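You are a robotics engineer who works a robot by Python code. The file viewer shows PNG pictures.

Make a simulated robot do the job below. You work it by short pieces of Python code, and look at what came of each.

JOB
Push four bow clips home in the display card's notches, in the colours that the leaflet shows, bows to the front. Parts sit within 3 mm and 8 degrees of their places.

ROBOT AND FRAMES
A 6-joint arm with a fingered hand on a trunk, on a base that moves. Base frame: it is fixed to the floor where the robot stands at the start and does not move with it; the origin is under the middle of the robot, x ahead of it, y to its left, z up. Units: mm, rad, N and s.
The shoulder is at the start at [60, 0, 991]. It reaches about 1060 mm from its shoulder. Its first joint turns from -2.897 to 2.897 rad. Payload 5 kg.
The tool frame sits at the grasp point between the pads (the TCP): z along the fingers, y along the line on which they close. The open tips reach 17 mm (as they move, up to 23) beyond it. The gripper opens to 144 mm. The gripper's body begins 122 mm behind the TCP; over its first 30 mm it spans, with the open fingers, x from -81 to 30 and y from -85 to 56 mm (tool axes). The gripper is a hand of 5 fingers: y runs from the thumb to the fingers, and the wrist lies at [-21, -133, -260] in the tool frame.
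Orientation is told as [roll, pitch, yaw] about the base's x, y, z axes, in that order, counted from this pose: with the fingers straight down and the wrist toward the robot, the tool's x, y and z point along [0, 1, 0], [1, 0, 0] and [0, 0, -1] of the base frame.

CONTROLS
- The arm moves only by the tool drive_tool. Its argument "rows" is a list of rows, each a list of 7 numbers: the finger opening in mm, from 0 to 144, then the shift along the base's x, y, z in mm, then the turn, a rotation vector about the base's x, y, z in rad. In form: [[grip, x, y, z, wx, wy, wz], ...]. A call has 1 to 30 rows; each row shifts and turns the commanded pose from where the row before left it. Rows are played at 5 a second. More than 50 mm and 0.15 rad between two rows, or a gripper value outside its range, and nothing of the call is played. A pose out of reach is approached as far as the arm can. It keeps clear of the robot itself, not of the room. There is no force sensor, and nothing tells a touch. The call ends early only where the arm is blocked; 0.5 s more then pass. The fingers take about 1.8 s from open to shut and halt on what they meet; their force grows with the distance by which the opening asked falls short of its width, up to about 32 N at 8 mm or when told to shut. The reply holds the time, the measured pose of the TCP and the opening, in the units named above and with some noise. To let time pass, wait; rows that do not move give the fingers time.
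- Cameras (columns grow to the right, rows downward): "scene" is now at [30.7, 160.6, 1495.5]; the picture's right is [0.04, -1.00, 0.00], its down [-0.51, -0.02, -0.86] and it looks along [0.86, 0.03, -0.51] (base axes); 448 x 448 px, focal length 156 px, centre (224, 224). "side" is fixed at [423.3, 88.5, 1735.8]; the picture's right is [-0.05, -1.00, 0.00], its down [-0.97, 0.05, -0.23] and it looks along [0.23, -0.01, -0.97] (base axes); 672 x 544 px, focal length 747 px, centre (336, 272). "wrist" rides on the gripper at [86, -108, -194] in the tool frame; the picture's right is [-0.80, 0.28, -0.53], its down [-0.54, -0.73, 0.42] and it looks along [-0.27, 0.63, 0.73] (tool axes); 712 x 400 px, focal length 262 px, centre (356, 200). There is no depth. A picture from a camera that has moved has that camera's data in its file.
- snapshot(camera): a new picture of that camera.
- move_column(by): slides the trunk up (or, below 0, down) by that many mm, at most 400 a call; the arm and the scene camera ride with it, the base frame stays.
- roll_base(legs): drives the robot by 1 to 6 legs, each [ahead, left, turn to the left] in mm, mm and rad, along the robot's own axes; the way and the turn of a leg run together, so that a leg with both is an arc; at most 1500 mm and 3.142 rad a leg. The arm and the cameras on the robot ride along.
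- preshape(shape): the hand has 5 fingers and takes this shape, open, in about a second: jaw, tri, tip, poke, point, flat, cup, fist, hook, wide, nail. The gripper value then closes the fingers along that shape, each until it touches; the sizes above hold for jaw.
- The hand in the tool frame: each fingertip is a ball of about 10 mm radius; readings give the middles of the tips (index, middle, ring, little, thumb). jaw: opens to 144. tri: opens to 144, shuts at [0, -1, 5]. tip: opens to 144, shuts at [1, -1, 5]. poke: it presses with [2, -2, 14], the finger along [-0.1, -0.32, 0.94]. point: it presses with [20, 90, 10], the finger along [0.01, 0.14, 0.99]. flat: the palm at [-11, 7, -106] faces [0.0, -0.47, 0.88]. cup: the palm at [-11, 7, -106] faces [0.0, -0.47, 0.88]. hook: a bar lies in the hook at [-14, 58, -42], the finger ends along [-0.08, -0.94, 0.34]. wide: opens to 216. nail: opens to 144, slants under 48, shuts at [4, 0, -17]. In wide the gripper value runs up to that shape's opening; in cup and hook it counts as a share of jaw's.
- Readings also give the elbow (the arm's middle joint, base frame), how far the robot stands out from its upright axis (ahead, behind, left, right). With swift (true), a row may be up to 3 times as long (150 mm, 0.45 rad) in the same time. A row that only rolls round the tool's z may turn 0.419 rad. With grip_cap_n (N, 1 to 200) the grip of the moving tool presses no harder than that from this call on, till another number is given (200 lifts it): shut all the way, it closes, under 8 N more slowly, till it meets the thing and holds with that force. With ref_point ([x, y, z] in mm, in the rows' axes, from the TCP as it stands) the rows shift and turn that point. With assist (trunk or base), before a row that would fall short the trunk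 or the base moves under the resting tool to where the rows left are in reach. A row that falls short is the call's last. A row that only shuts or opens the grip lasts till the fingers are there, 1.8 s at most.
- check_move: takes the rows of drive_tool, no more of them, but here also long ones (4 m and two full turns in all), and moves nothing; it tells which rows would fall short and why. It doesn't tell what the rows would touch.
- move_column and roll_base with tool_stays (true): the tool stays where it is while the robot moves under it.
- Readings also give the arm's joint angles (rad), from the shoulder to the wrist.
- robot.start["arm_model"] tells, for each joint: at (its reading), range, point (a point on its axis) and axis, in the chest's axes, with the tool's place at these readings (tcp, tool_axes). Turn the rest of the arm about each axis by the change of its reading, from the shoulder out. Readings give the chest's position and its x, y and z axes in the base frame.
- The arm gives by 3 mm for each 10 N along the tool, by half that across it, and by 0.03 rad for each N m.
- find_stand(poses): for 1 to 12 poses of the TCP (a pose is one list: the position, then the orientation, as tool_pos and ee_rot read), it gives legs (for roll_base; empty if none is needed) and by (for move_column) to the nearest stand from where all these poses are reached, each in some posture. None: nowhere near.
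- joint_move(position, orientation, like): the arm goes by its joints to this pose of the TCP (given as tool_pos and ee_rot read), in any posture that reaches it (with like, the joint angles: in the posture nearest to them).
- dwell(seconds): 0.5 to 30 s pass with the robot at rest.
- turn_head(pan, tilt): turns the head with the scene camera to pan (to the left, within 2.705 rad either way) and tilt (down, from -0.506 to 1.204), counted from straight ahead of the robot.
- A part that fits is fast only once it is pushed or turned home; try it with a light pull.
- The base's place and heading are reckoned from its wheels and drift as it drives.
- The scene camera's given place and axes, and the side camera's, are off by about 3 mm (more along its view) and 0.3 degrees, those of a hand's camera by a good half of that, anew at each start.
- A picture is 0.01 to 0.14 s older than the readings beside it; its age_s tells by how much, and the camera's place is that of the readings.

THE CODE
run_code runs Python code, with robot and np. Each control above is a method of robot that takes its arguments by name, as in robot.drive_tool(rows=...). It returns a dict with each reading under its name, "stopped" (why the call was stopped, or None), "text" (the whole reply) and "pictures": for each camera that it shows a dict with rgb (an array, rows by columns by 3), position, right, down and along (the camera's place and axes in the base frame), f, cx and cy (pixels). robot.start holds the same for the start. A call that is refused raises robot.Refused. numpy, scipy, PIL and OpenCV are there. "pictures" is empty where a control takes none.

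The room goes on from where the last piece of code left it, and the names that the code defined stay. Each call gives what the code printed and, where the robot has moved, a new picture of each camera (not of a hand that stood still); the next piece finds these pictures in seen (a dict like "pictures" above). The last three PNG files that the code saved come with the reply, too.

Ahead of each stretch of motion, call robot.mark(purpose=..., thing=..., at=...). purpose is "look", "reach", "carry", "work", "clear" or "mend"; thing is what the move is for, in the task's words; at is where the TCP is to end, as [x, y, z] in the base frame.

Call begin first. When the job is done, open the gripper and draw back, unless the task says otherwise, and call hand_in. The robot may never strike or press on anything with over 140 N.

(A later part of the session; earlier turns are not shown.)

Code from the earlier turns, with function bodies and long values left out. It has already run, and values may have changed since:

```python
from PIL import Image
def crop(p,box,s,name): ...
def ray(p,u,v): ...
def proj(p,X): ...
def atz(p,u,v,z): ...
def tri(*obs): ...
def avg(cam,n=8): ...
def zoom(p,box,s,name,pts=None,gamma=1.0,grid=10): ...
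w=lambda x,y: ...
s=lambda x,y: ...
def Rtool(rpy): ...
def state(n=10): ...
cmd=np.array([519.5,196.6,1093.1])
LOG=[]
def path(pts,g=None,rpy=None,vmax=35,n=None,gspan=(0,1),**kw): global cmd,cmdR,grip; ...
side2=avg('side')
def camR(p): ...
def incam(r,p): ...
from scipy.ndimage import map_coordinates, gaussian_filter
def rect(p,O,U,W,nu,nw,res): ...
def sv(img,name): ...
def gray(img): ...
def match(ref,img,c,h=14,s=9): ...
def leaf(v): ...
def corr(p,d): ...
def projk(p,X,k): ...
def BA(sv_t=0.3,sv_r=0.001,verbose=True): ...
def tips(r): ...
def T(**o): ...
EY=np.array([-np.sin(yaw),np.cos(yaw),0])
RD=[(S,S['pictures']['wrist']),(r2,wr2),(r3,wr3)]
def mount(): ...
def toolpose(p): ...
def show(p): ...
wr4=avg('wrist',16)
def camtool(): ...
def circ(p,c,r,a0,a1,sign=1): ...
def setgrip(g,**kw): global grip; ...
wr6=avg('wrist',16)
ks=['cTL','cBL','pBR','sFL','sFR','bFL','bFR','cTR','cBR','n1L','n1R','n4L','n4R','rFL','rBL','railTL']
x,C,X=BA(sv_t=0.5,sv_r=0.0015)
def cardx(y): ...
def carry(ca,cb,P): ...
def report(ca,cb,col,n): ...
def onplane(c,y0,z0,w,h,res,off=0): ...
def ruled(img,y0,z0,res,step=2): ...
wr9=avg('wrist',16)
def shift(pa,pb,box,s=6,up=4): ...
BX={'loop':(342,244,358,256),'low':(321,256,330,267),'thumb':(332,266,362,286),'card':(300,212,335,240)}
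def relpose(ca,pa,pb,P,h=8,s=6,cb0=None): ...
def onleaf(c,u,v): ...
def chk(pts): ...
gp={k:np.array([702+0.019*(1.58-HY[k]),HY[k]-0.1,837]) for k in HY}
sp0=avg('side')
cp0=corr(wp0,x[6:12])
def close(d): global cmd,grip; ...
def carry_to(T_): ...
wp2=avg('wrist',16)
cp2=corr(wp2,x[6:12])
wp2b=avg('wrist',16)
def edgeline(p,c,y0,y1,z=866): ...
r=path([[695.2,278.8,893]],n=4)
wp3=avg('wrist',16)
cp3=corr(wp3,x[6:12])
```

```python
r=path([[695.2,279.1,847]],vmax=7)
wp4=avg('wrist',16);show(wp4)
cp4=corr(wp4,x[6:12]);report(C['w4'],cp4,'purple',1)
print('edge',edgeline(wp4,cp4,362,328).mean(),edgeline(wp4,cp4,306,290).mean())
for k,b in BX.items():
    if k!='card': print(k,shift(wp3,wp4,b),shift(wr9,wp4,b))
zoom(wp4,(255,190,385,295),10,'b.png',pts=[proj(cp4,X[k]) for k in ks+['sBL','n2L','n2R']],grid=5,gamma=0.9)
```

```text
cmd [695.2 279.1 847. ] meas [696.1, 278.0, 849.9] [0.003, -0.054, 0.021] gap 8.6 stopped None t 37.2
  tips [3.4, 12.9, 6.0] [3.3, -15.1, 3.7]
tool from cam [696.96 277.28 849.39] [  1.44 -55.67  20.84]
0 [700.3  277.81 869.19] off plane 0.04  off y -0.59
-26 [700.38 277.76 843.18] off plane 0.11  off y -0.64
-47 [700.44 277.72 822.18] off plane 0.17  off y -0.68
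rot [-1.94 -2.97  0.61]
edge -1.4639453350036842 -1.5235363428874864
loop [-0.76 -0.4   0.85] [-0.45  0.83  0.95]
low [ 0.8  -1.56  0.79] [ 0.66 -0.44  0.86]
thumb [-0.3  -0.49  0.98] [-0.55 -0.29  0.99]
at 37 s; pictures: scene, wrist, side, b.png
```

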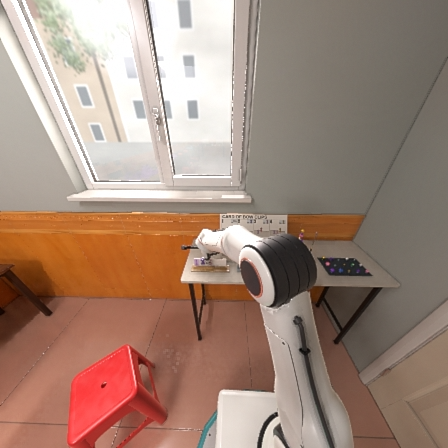

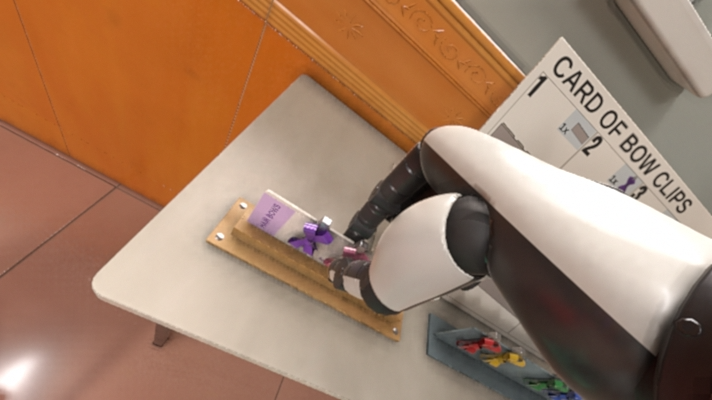

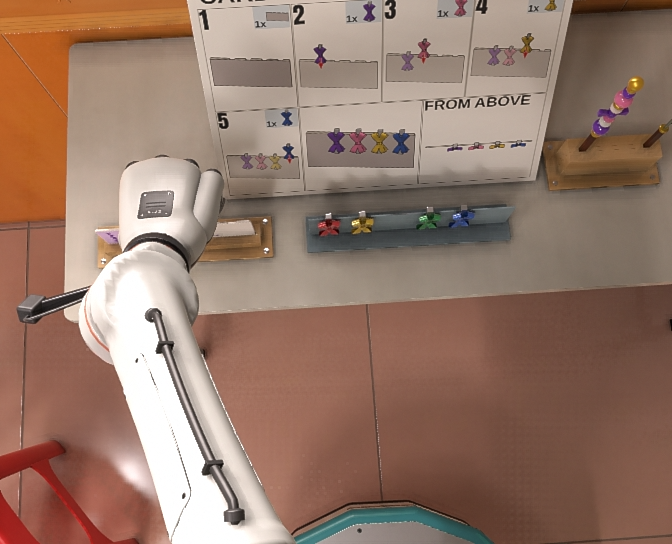

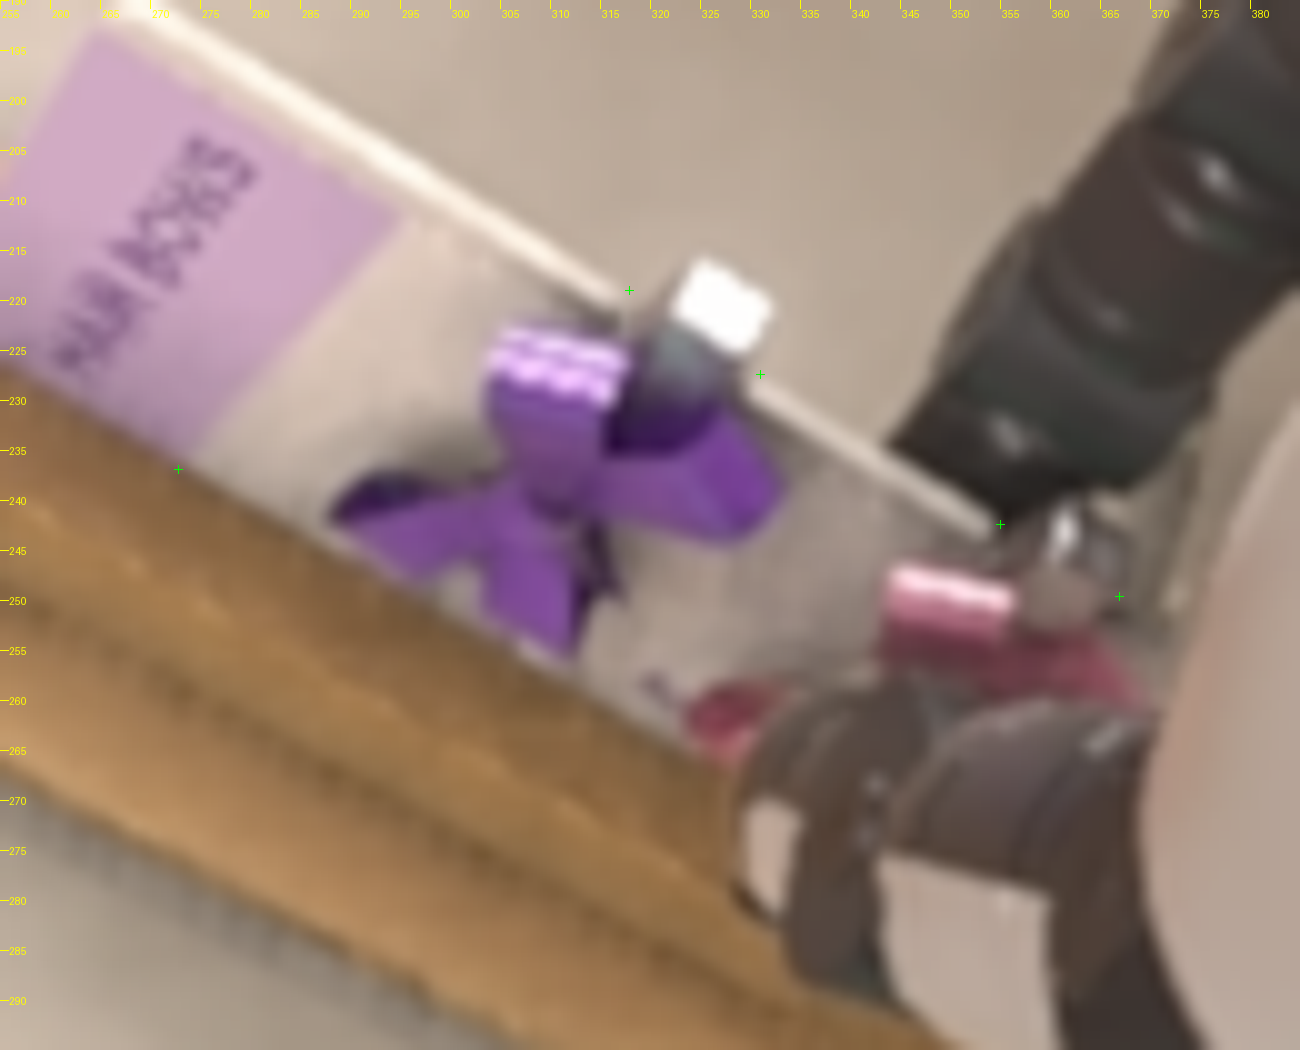

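```python
Lp=np.array([X[k] for k in X if k[0]=='L']);Lm=Lp.mean(0);Ln=np.linalg.svd(Lp-Lm)[2][2]
U=-EY;W=np.cross(Ln,U);W*=-np.sign(W[2]);W/=np.linalg.norm(W)
O=onleaf(cp0,193,5)-6*U-16*W
img,_=rect(cp0,O,U,W,1500,900,0.1); sv(img,'a.png')
print(tri((cp4,327.3,220.7),(corr(sp0,x[:6]),136,225.3),(cp3,305.2,239.8)))
zoom(sp0,(120,212,165,250),24,'b.png',grid=5,pts=[proj(C['side'],[cardx(316.6)-0.6,316.6,z]) for z in (866,870,874)])
```

```text
(array([698.49, 316.99, 872.32]), [array([-0.14, -0.19]), array([0.06, 0.14]), array([ 0.18, -0.06])])
at 37 s; pictures: a.png, b.png
```

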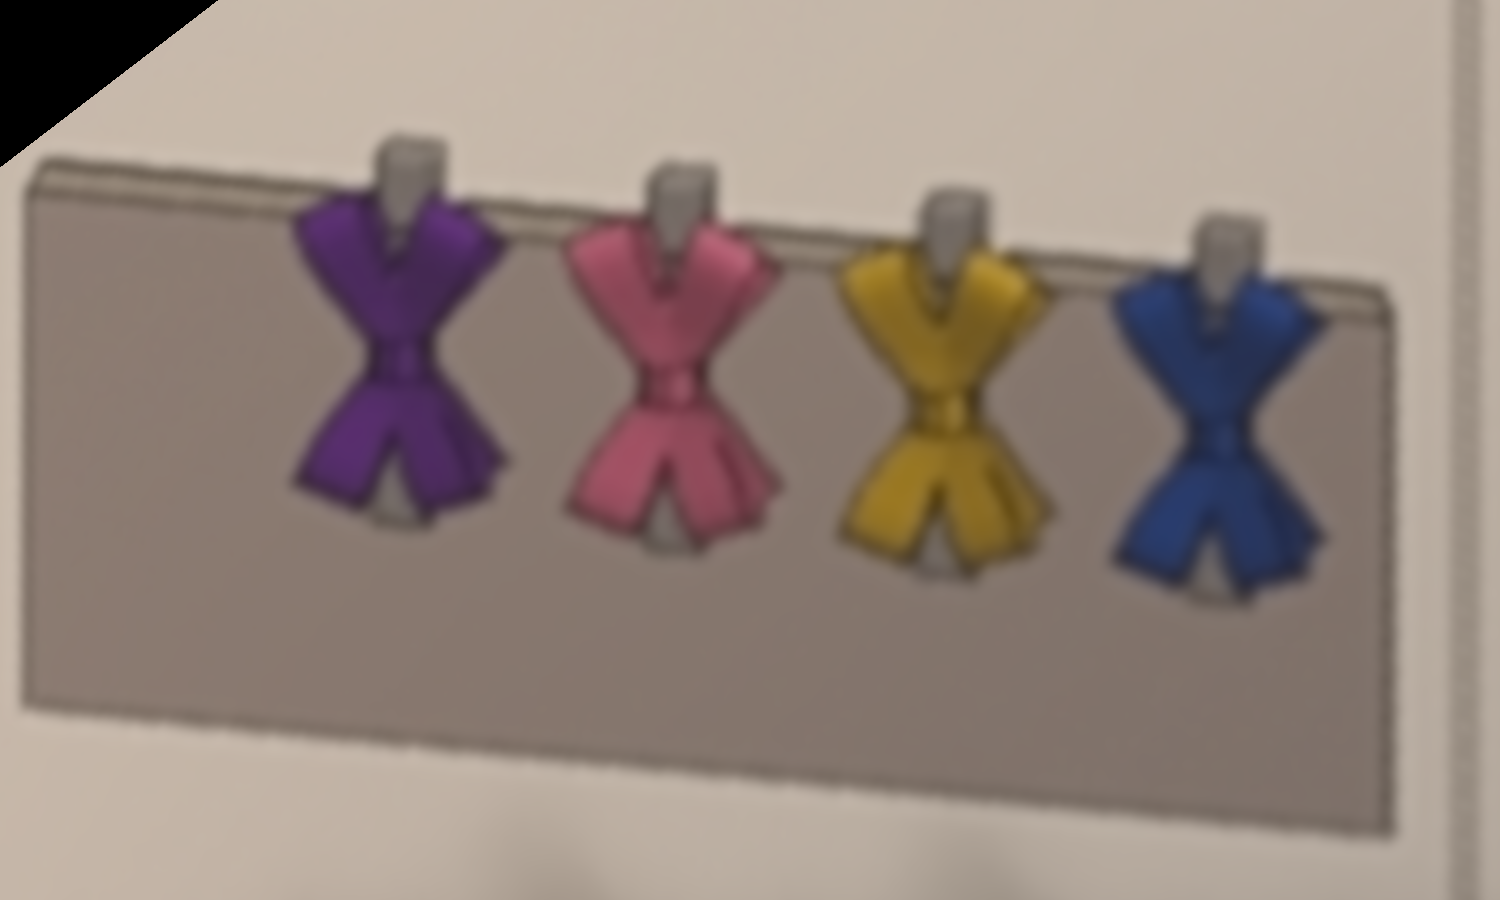

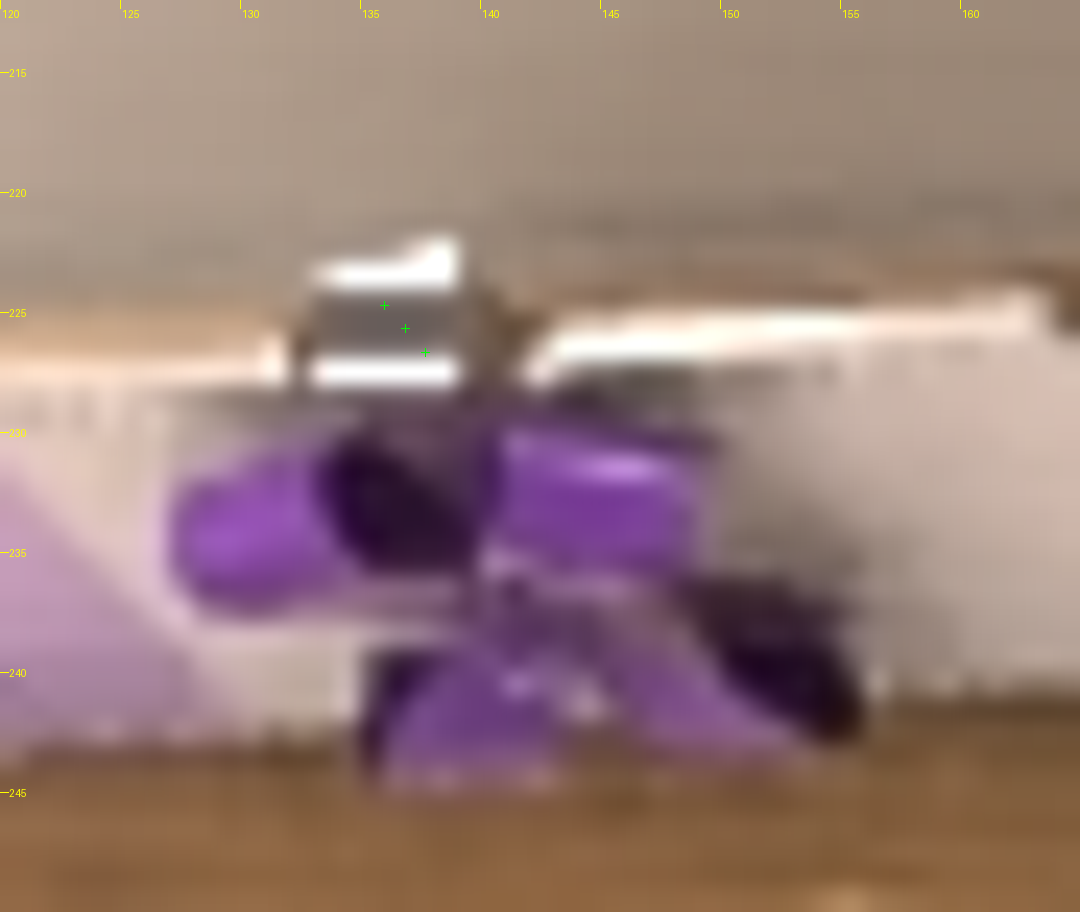

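```python
def release_and_fetch(prev,col):
    robot.mark(purpose='clear',thing=prev+' bow clip',at=[float(cmd[0]),float(cmd[1]),890])
    setgrip(34)
    G=gp[col]+[-0.3,0,-0.8]
    robot.mark(purpose='reach',thing=col+' bow clip',at=[float(v) for v in G])
    pts=[[cmd[0],cmd[1],872],[cmd[0],cmd[1],890],[cmd[0]+0.6,cmd[1]-30,904],[G[0]-0.5,G[1]+35,897],[G[0],G[1],876],[G[0],G[1],860],list(G)]
    return path(pts,vmax=30)
r=release_and_fetch('pink','yellow')
wy0=avg('wrist',16);show(wy0);RD.append((r,wy0));sy0=avg('side')
cy0=corr(wy0,x[6:12])
Image.fromarray(np.hstack([zoom(p,(300,205,390,305),8,None,gamma=0.8) for p in (wr4,wy0)])).save('a.png')
zoom(sy0,(88,205,280,275),7,'b.png')
print('card shift side',shift(side2,sy0,(190,216,256,230)),shift(side2,sy0,(92,222,125,240)))
```

```text
meas [695.2, 277.5, 848.6] [0.003, -0.051, 0.018] gap 36.2 stopped None t 38.7 tips [0.4, 26.9, 6.3] [1.1, -28.3, 4.0]
cmd [700.91  43.21 836.2 ] meas [702.8, 44.3, 835.2] [0.003, -0.051, 0.02] gap 36.2 stopped None t 43.2
  tips [0.4, 26.9, 6.3] [1.1, -28.3, 4.0]
tool from cam [701.47  43.28 836.2 ] [  4.46 -53.69  21.86]
card shift side [-0.05  1.15  0.97] [0.03 1.18 0.83]
at 43 s; pictures: scene, wrist, side, a.png, b.png
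```

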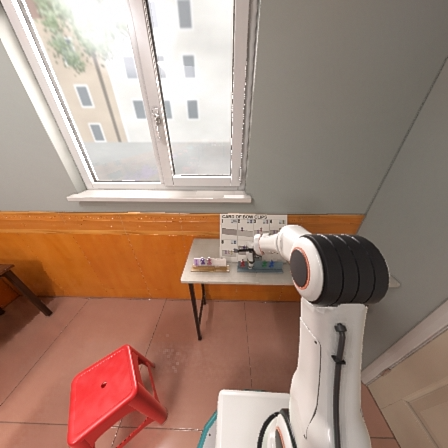

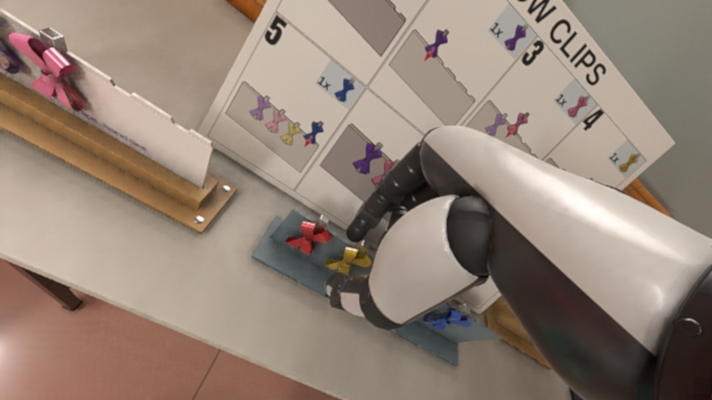

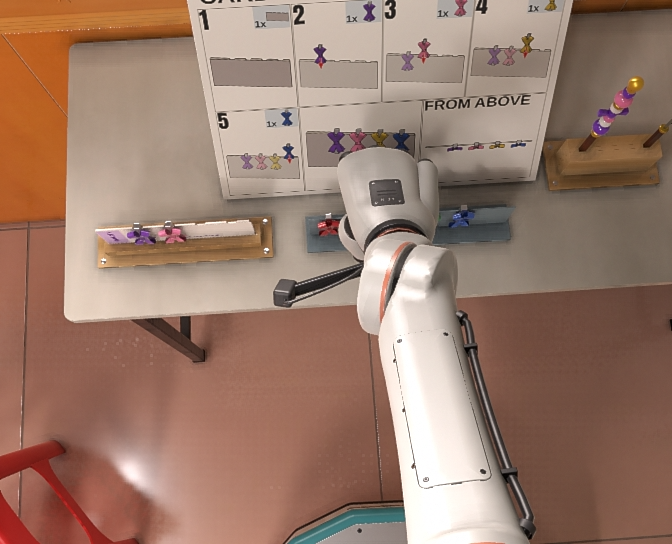

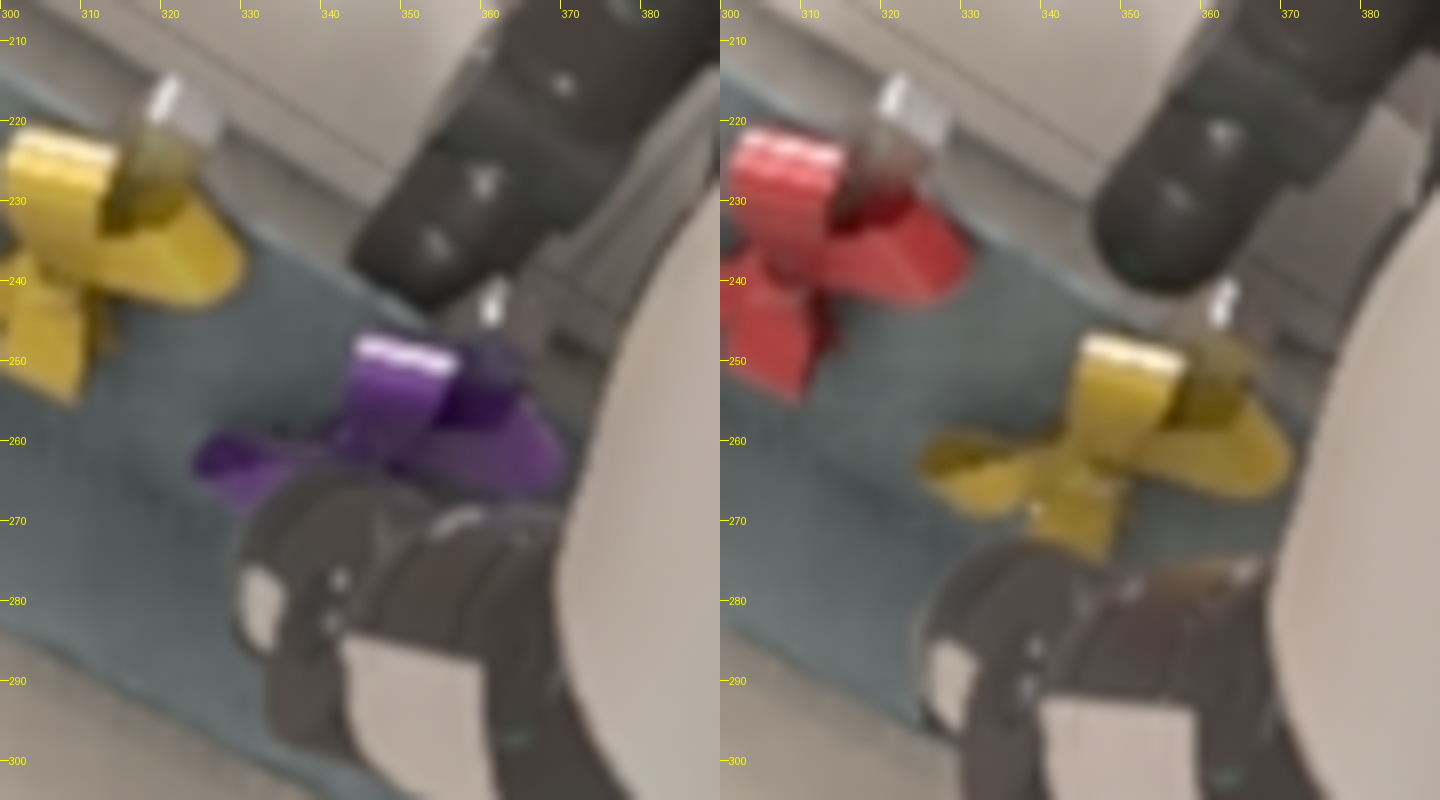

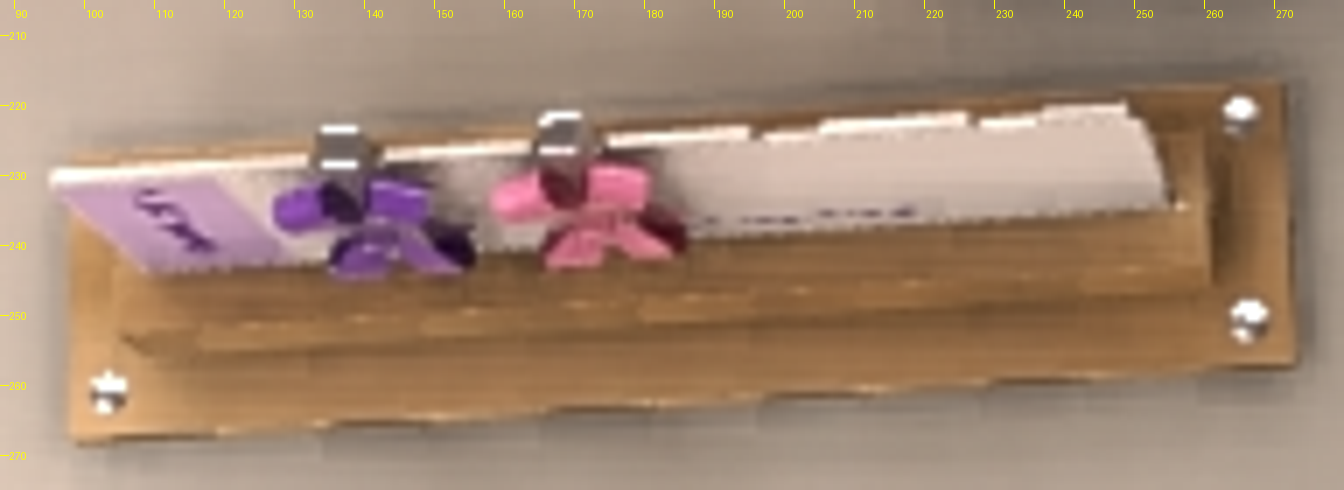

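```python
r=setgrip(0,grip_cap_n=18)
wy1=avg('wrist',8)
assert 7<r['finger_gap']<14
def carry_to(T_):
    G=cmd.copy()
    return path([[G[0],G[1],865],[G[0],G[1],892],[G[0]-0.8,G[1]+30,911],[T_[0]+0.3,T_[1]-40,913],[T_[0],T_[1],904],list(T_)],vmax=24)
robot.mark(purpose='carry',thing='yellow bow clip',at=[695.3,241.4,894])
r=carry_to([695.3,241.4,894])
wy2=avg('wrist',16);show(wy2);RD.append((r,wy2))
cy2=corr(wy2,x[6:12]);report(C['w4'],cy2,'purple',2)
print('edge',edgeline(wy2,cy2,362,328).mean(),edgeline(wy2,cy2,306,290).mean(),edgeline(wy2,cy2,268,253).mean())
for k,b in BX.items():
    if k!='card': print(k,shift(wr6,wy2,b))
Image.fromarray(np.hstack([zoom(p,(300,215,380,295),9,None,gamma=0.8) for p in (wp3,wy2)])).save('a.png')
zoom(wy2,(200,180,380,300),8,'b.png',pts=[proj(cy2,X[k]) for k in ks+['sBL','n2L','n2R','n3L']],grid=5,gamma=0.9)
```

```text
meas [702.9, 44.7, 835.1] [0.004, -0.052, 0.021] gap 11.4 stopped None t 45.1 tips [0.9, 13.1, 4.6] [0.4, -16.6, 2.2]
cmd [695.3 241.4 894. ] meas [697.1, 240.4, 893.5] [0.004, -0.049, 0.019] gap 11.3 stopped None t 49.0
  tips [0.9, 13.1, 4.6] [0.4, -16.6, 2.2]
tool from cam [697.14 240.   892.96] [  2.41 -52.76  21.22]
0 [700.53 240.51 912.74] off plane -0.52  off y -0.19
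-26 [700.53 240.48 886.74] off plane -0.52  off y -0.22
-47 [700.53 240.46 865.74] off plane -0.52  off y -0.24
rot [-1.03 -0.04  1.04]
edge -1.859155602471576 -1.891886345517598 -2.062376775338157
loop [1.56 0.71 0.9 ]
low [1.33 0.91 0.92]
thumb [0.74 1.47 0.98]
at 49 s; pictures: scene, wrist, side, a.png, b.png
```

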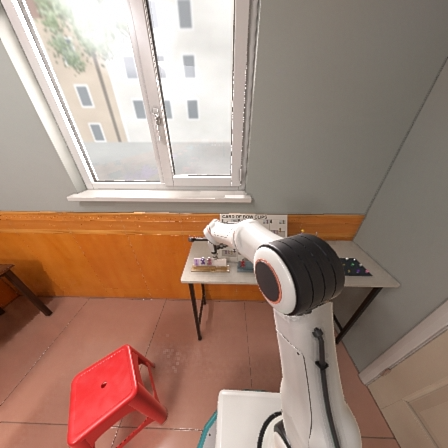

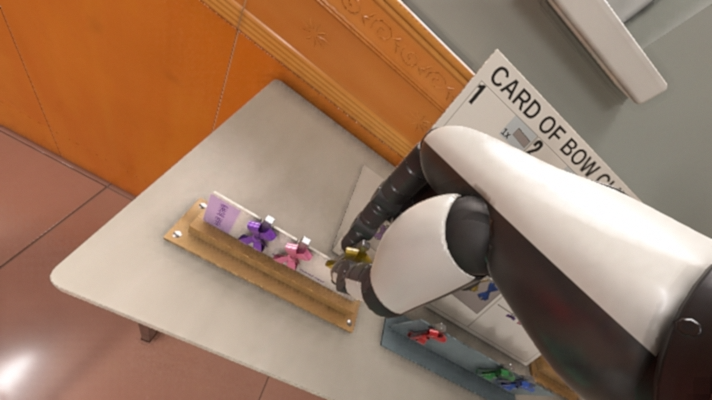

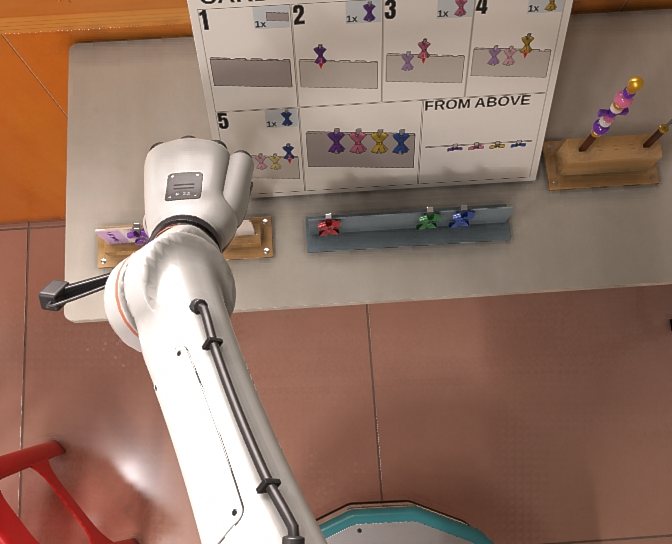

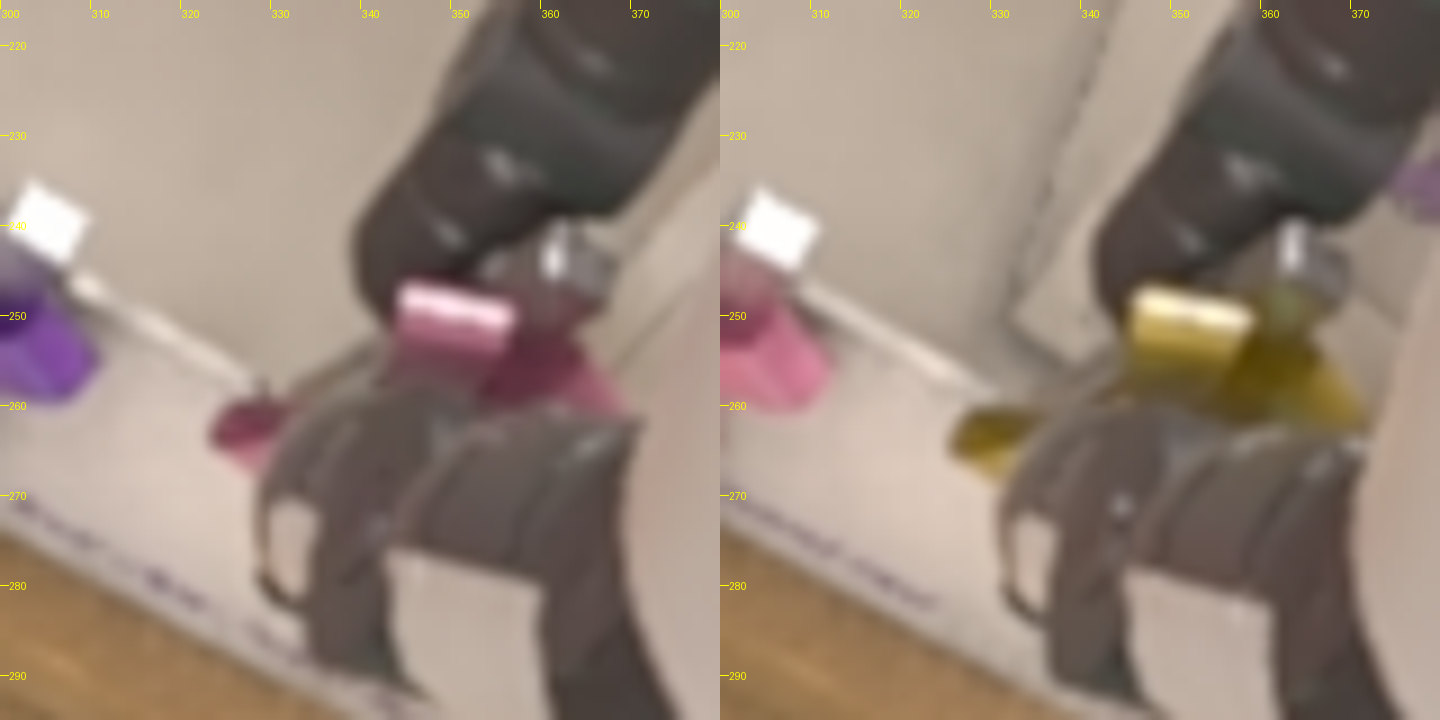

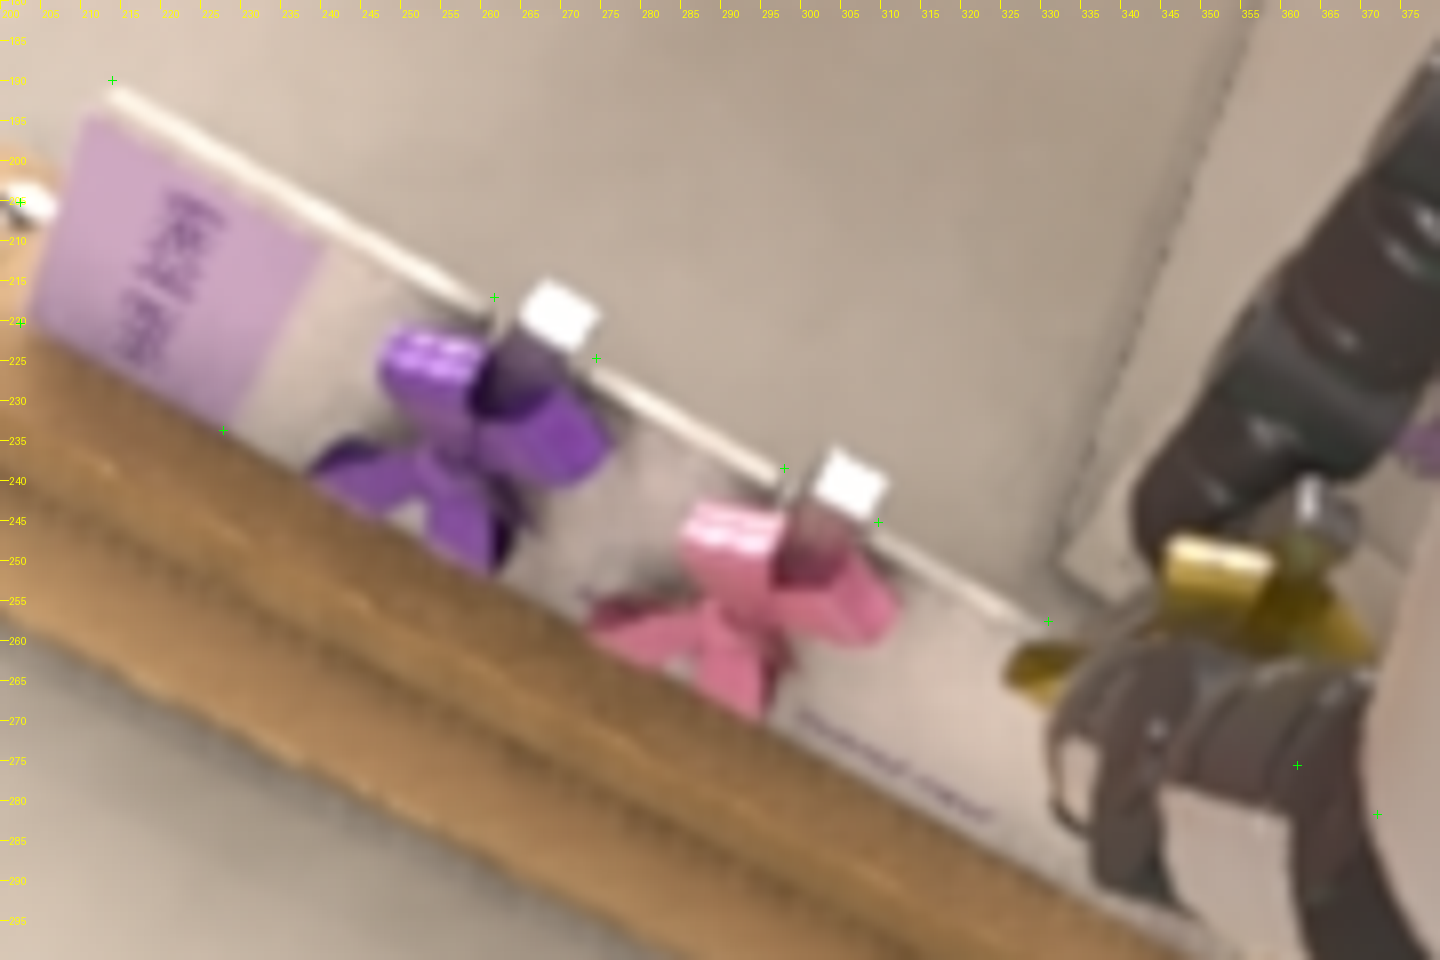

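```python
def push(dx,dy,zend=847):
    global cmd
    dz=zend-(cmd[2]-1.5);n=10;t=np.arange(n+1)/n;s=np.diff(3*t**2-2*t**3)
    rows=[[0,dx*0.7,dy*0.7,-0.5,0,0,0],[0,dx*0.3,dy*0.3,-1.0,0,0,0]]+[[0,0,0,float(dz*a),0,0,0] for a in s]
    r=robot.drive_tool(rows=rows);cmd=np.array([cmd[0]+dx,cmd[1]+dy,zend]);LOG.append(r)
    print('cmd',cmd,'meas',r['tool_pos'],r['ee_rot'],'gap',r['finger_gap'],'stopped',r['stopped'],'t',r['t'],'tips',r['fingertips'][0],r['fingertips'][4]);return r
robot.mark(purpose='work',thing='yellow bow clip',at=[695,242.8,847])
r=push(-0.3,1.4)
wy3=avg('wrist',16);show(wy3)
cy3=corr(wy3,x[6:12]);report(C['w4'],cy3,'purple',2)
Image.fromarray(np.hstack([zoom(p,(295,205,385,295),8,None,gamma=0.8) for p in (wp4,wy3)])).save('a.png')
```

```text
cmd [695.  242.8 847. ] meas [696.5, 242.8, 850.5] [0.005, -0.057, 0.02] gap 11.7 stopped None t 51.7 tips [0.9, 13.1, 4.6] [0.4, -16.6, 2.2]
tool from cam [695.96 241.26 849.55] [  3.86 -57.07  20.03]
0 [699.26 241.72 869.35] off plane -1.76  off y 1.02
-26 [699.37 241.74 843.35] off plane -1.65  off y 1.04
-47 [699.46 241.74 822.35] off plane -1.56  off y 1.04
rot [ 0.5  -4.31 -0.07]
at 52 s; pictures: scene, wrist, side, a.png
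```

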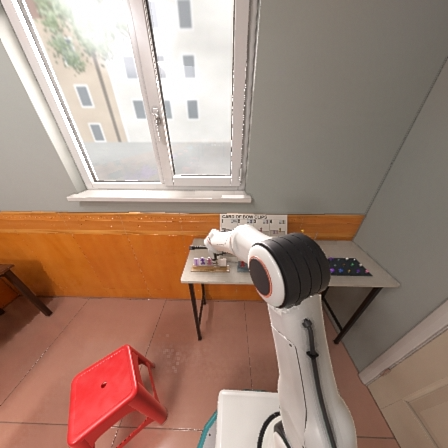

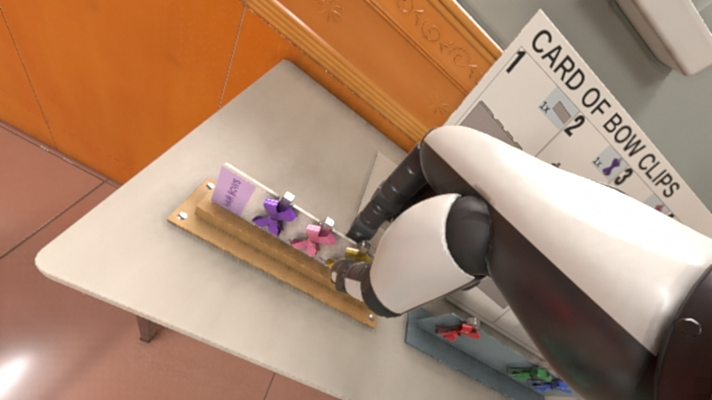

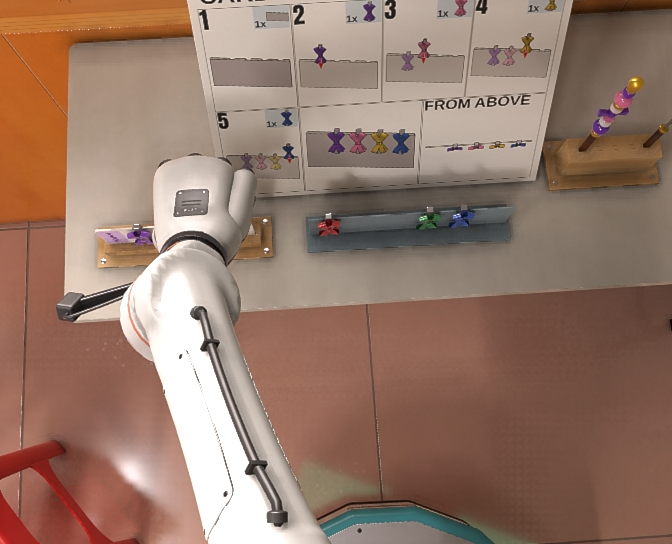

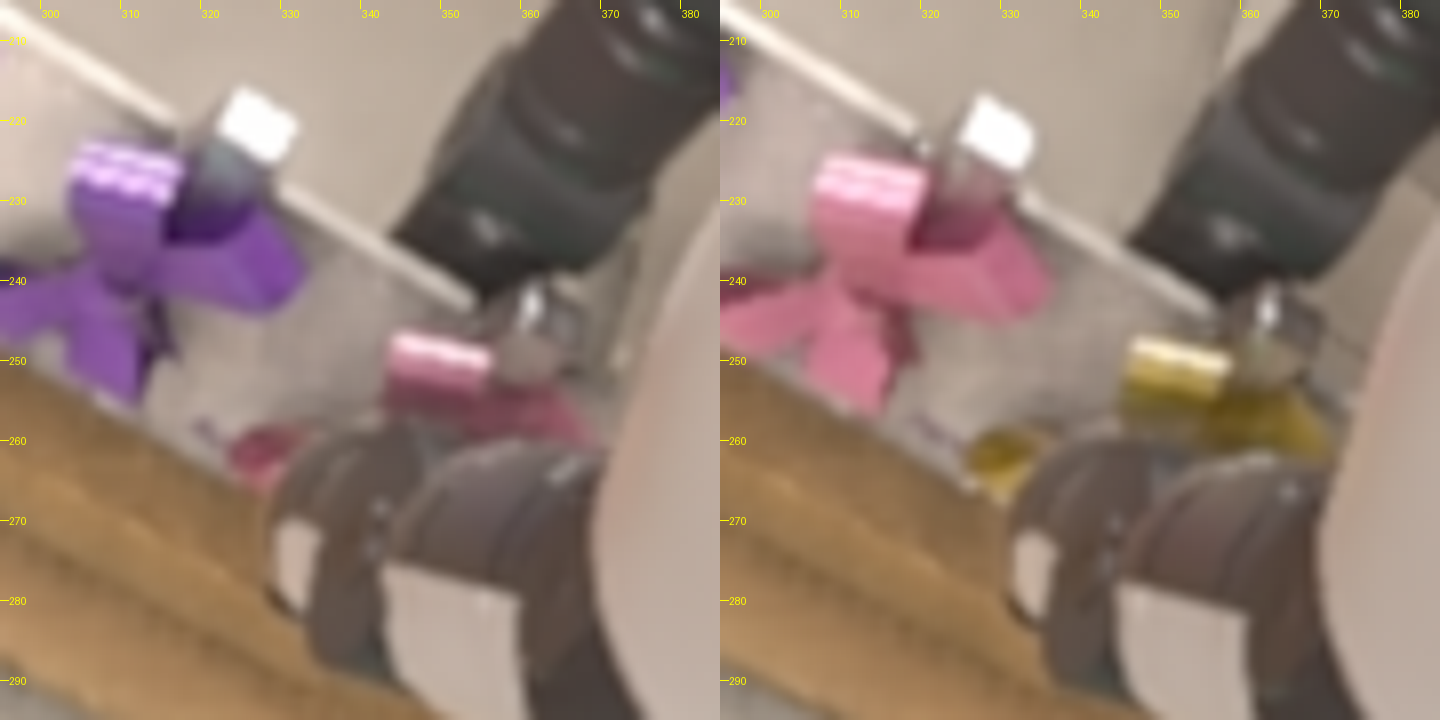

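```python
r=release_and_fetch('yellow','blue')
wb0=avg('wrist',16);show(wb0);RD.append((r,wb0));sb0=avg('side')
Image.fromarray(np.hstack([zoom(p,(300,205,390,305),8,None,gamma=0.8) for p in (wr4,wb0)])).save('a.png')
zoom(sb0,(88,205,280,275),7,'b.png')
print('card shift side',shift(side2,sb0,(216,216,256,230)),shift(side2,sb0,(92,222,125,240)))
```

```text
meas [694.4, 243.8, 847.5] [0.003, -0.051, 0.019] gap 33.4 stopped None t 53.2 tips [-0.1, 27.1, 6.0] [-0.1, -29.3, 5.1]
cmd [703.3  -82.52 836.2 ] meas [703.9, -84.3, 837.4] [0.005, -0.051, 0.019] gap 33.7 stopped None t 57.8
  tips [-0.1, 27.1, 6.0] [-0.1, -29.3, 5.1]
tool from cam [703.4  -84.19 836.7 ] [  5.82 -52.2   20.74]
card shift side [-0.03  1.13  0.96] [-0.03  1.22  0.81]
at 58 s; pictures: scene, wrist, side, a.png, b.png
```

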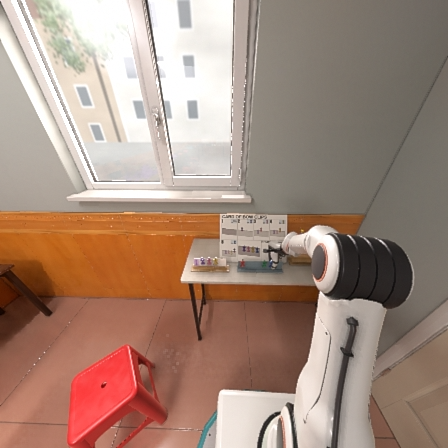

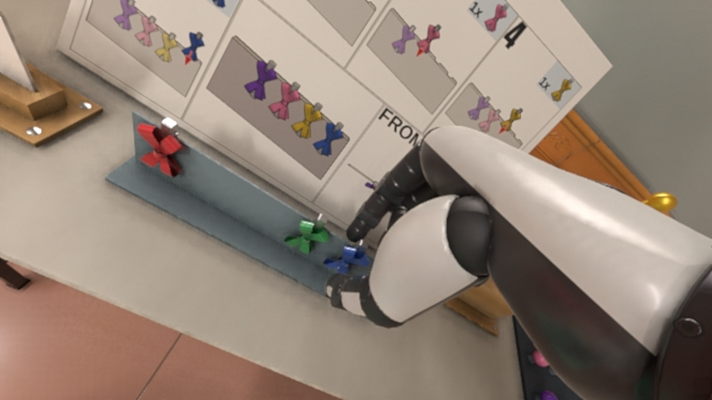

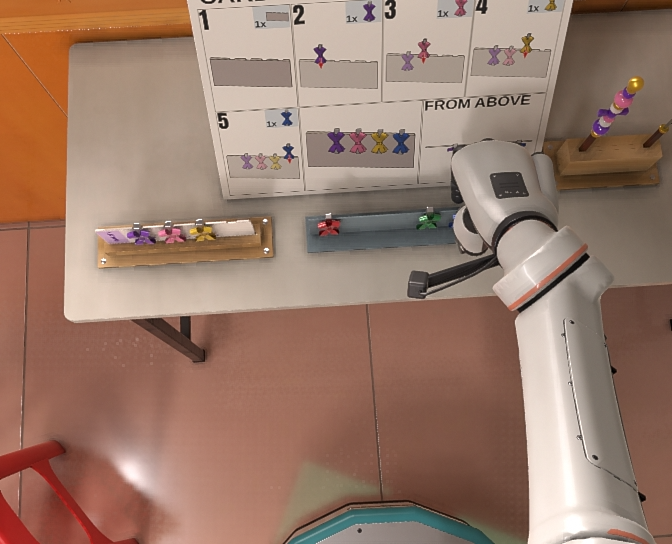

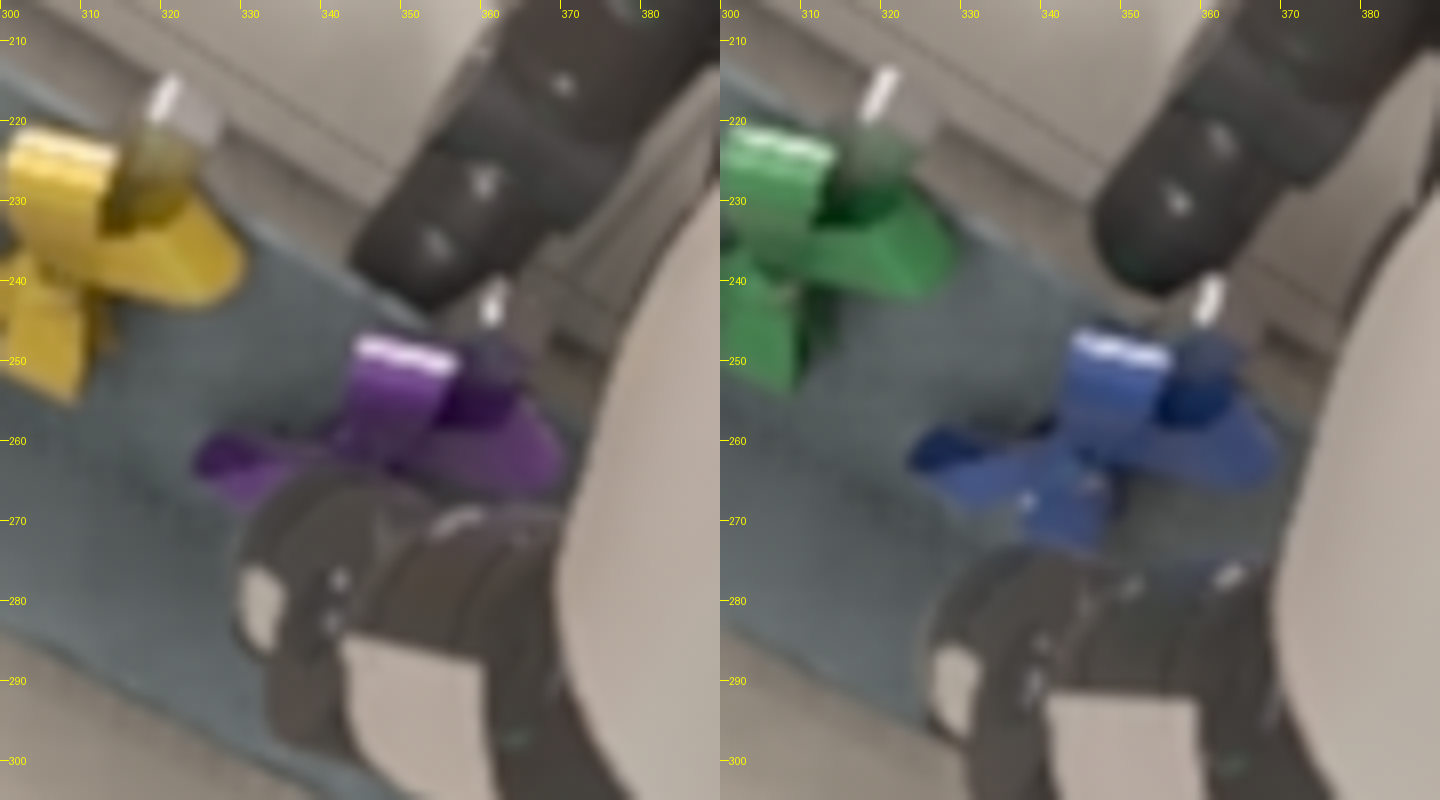

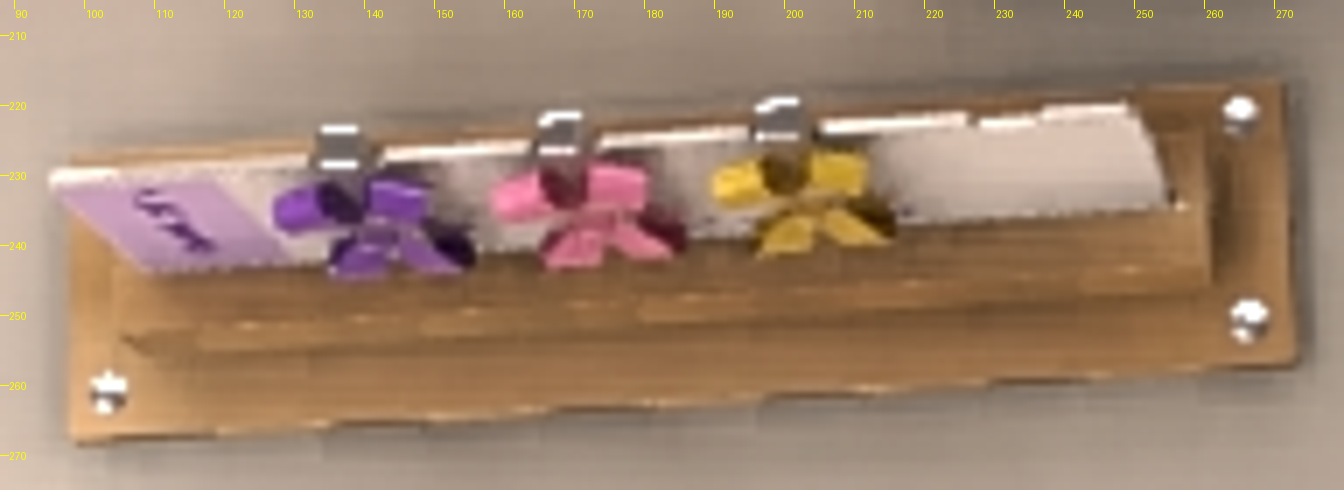

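```python
r=setgrip(0,grip_cap_n=18)
wb1=avg('wrist',8)
assert 7<r['finger_gap']<14
robot.mark(purpose='carry',thing='blue bow clip',at=[695.9,203.8,894])
r=carry_to([695.9,203.8,894])
wb2=avg('wrist',16);show(wb2);RD.append((r,wb2))
cb2=corr(wb2,x[6:12]);report(C['w4'],cb2,'purple',3)
print('edge',edgeline(wb2,cb2,306,290).mean(),edgeline(wb2,cb2,268,253).mean(),edgeline(wb2,cb2,230,215).mean())
for k,b in BX.items():
    if k!='card': print(k,shift(wr6,wb2,b))
Image.fromarray(np.hstack([zoom(p,(300,215,380,295),9,None,gamma=0.8) for p in (wp3,wb2)])).save('a.png')
```

```text
meas [703.6, -84.7, 837.0] [0.005, -0.051, 0.019] gap 8.4 stopped None t 59.7 tips [2.1, 13.8, 6.1] [0.5, -14.7, 3.6]
cmd [695.9 203.8 894. ] meas [697.7, 203.8, 894.5] [0.003, -0.051, 0.021] gap 7.8 stopped None t 64.7
  tips [2.1, 13.8, 6.1] [0.9, -14.6, 3.9]
tool from cam [696.27 203.28 895.16] [  2.61 -52.94  19.91]
0 [699.65 203.79 914.95] off plane -2.16  off y 0.89
-26 [699.66 203.77 888.95] off plane -2.16  off y 0.87
-47 [699.66 203.75 867.95] off plane -2.15  off y 0.85
rot [-0.83 -0.22 -0.26]
edge -2.1549224589020666 -2.2914120810237537 -2.6109169701421813
loop [-0.84 -1.13  0.95]
low [-0.93 -1.26  0.94]
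thumb [ 0.46 -2.27  0.95]
at 65 s; pictures: scene, wrist, side, a.png
```

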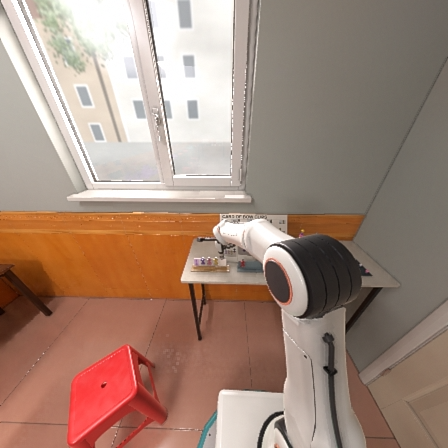

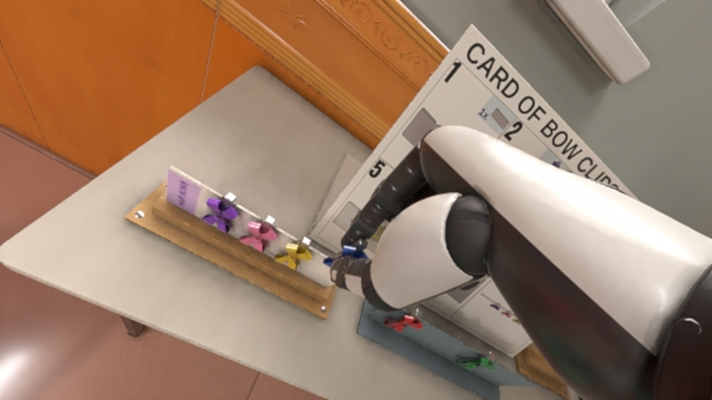

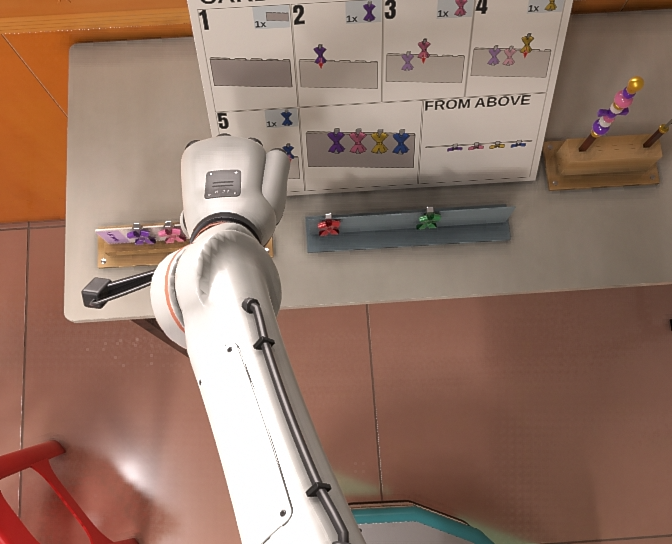

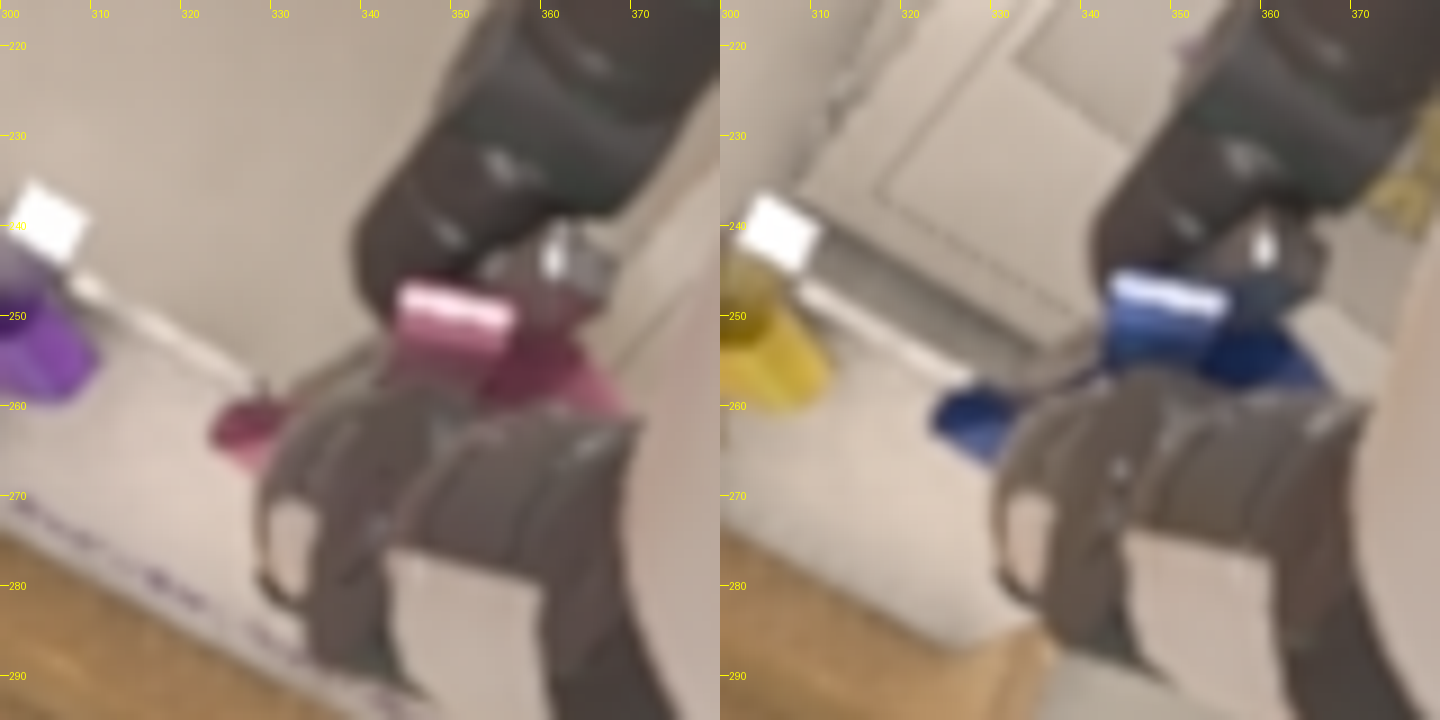

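```python
robot.mark(purpose='work',thing='blue bow clip',at=[695.9,201.7,847])
r=push(0.0,-2.1)
wb3=avg('wrist',16);show(wb3)
cb3=corr(wb3,x[6:12]);report(C['w4'],cb3,'purple',3)
Image.fromarray(np.hstack([zoom(p,(295,205,385,295),8,None,gamma=0.8) for p in (wy3,wb3)])).save('a.png')
```

```text
cmd [695.9 201.7 847. ] meas [697.6, 200.9, 850.8] [0.004, -0.055, 0.021] gap 7.8 stopped None t 67.3 tips [2.1, 13.8, 6.1] [0.9, -14.6, 3.9]
tool from cam [698.2  201.56 849.87] [  4.04 -56.49  20.63]
0 [701.52 202.03 869.65] off plane -0.32  off y -0.87
-26 [701.62 202.04 843.65] off plane -0.23  off y -0.86
-47 [701.7  202.05 822.65] off plane -0.15  off y -0.85
rot [ 0.68 -3.74  0.53]
at 67 s; pictures: scene, wrist, side, a.png
```

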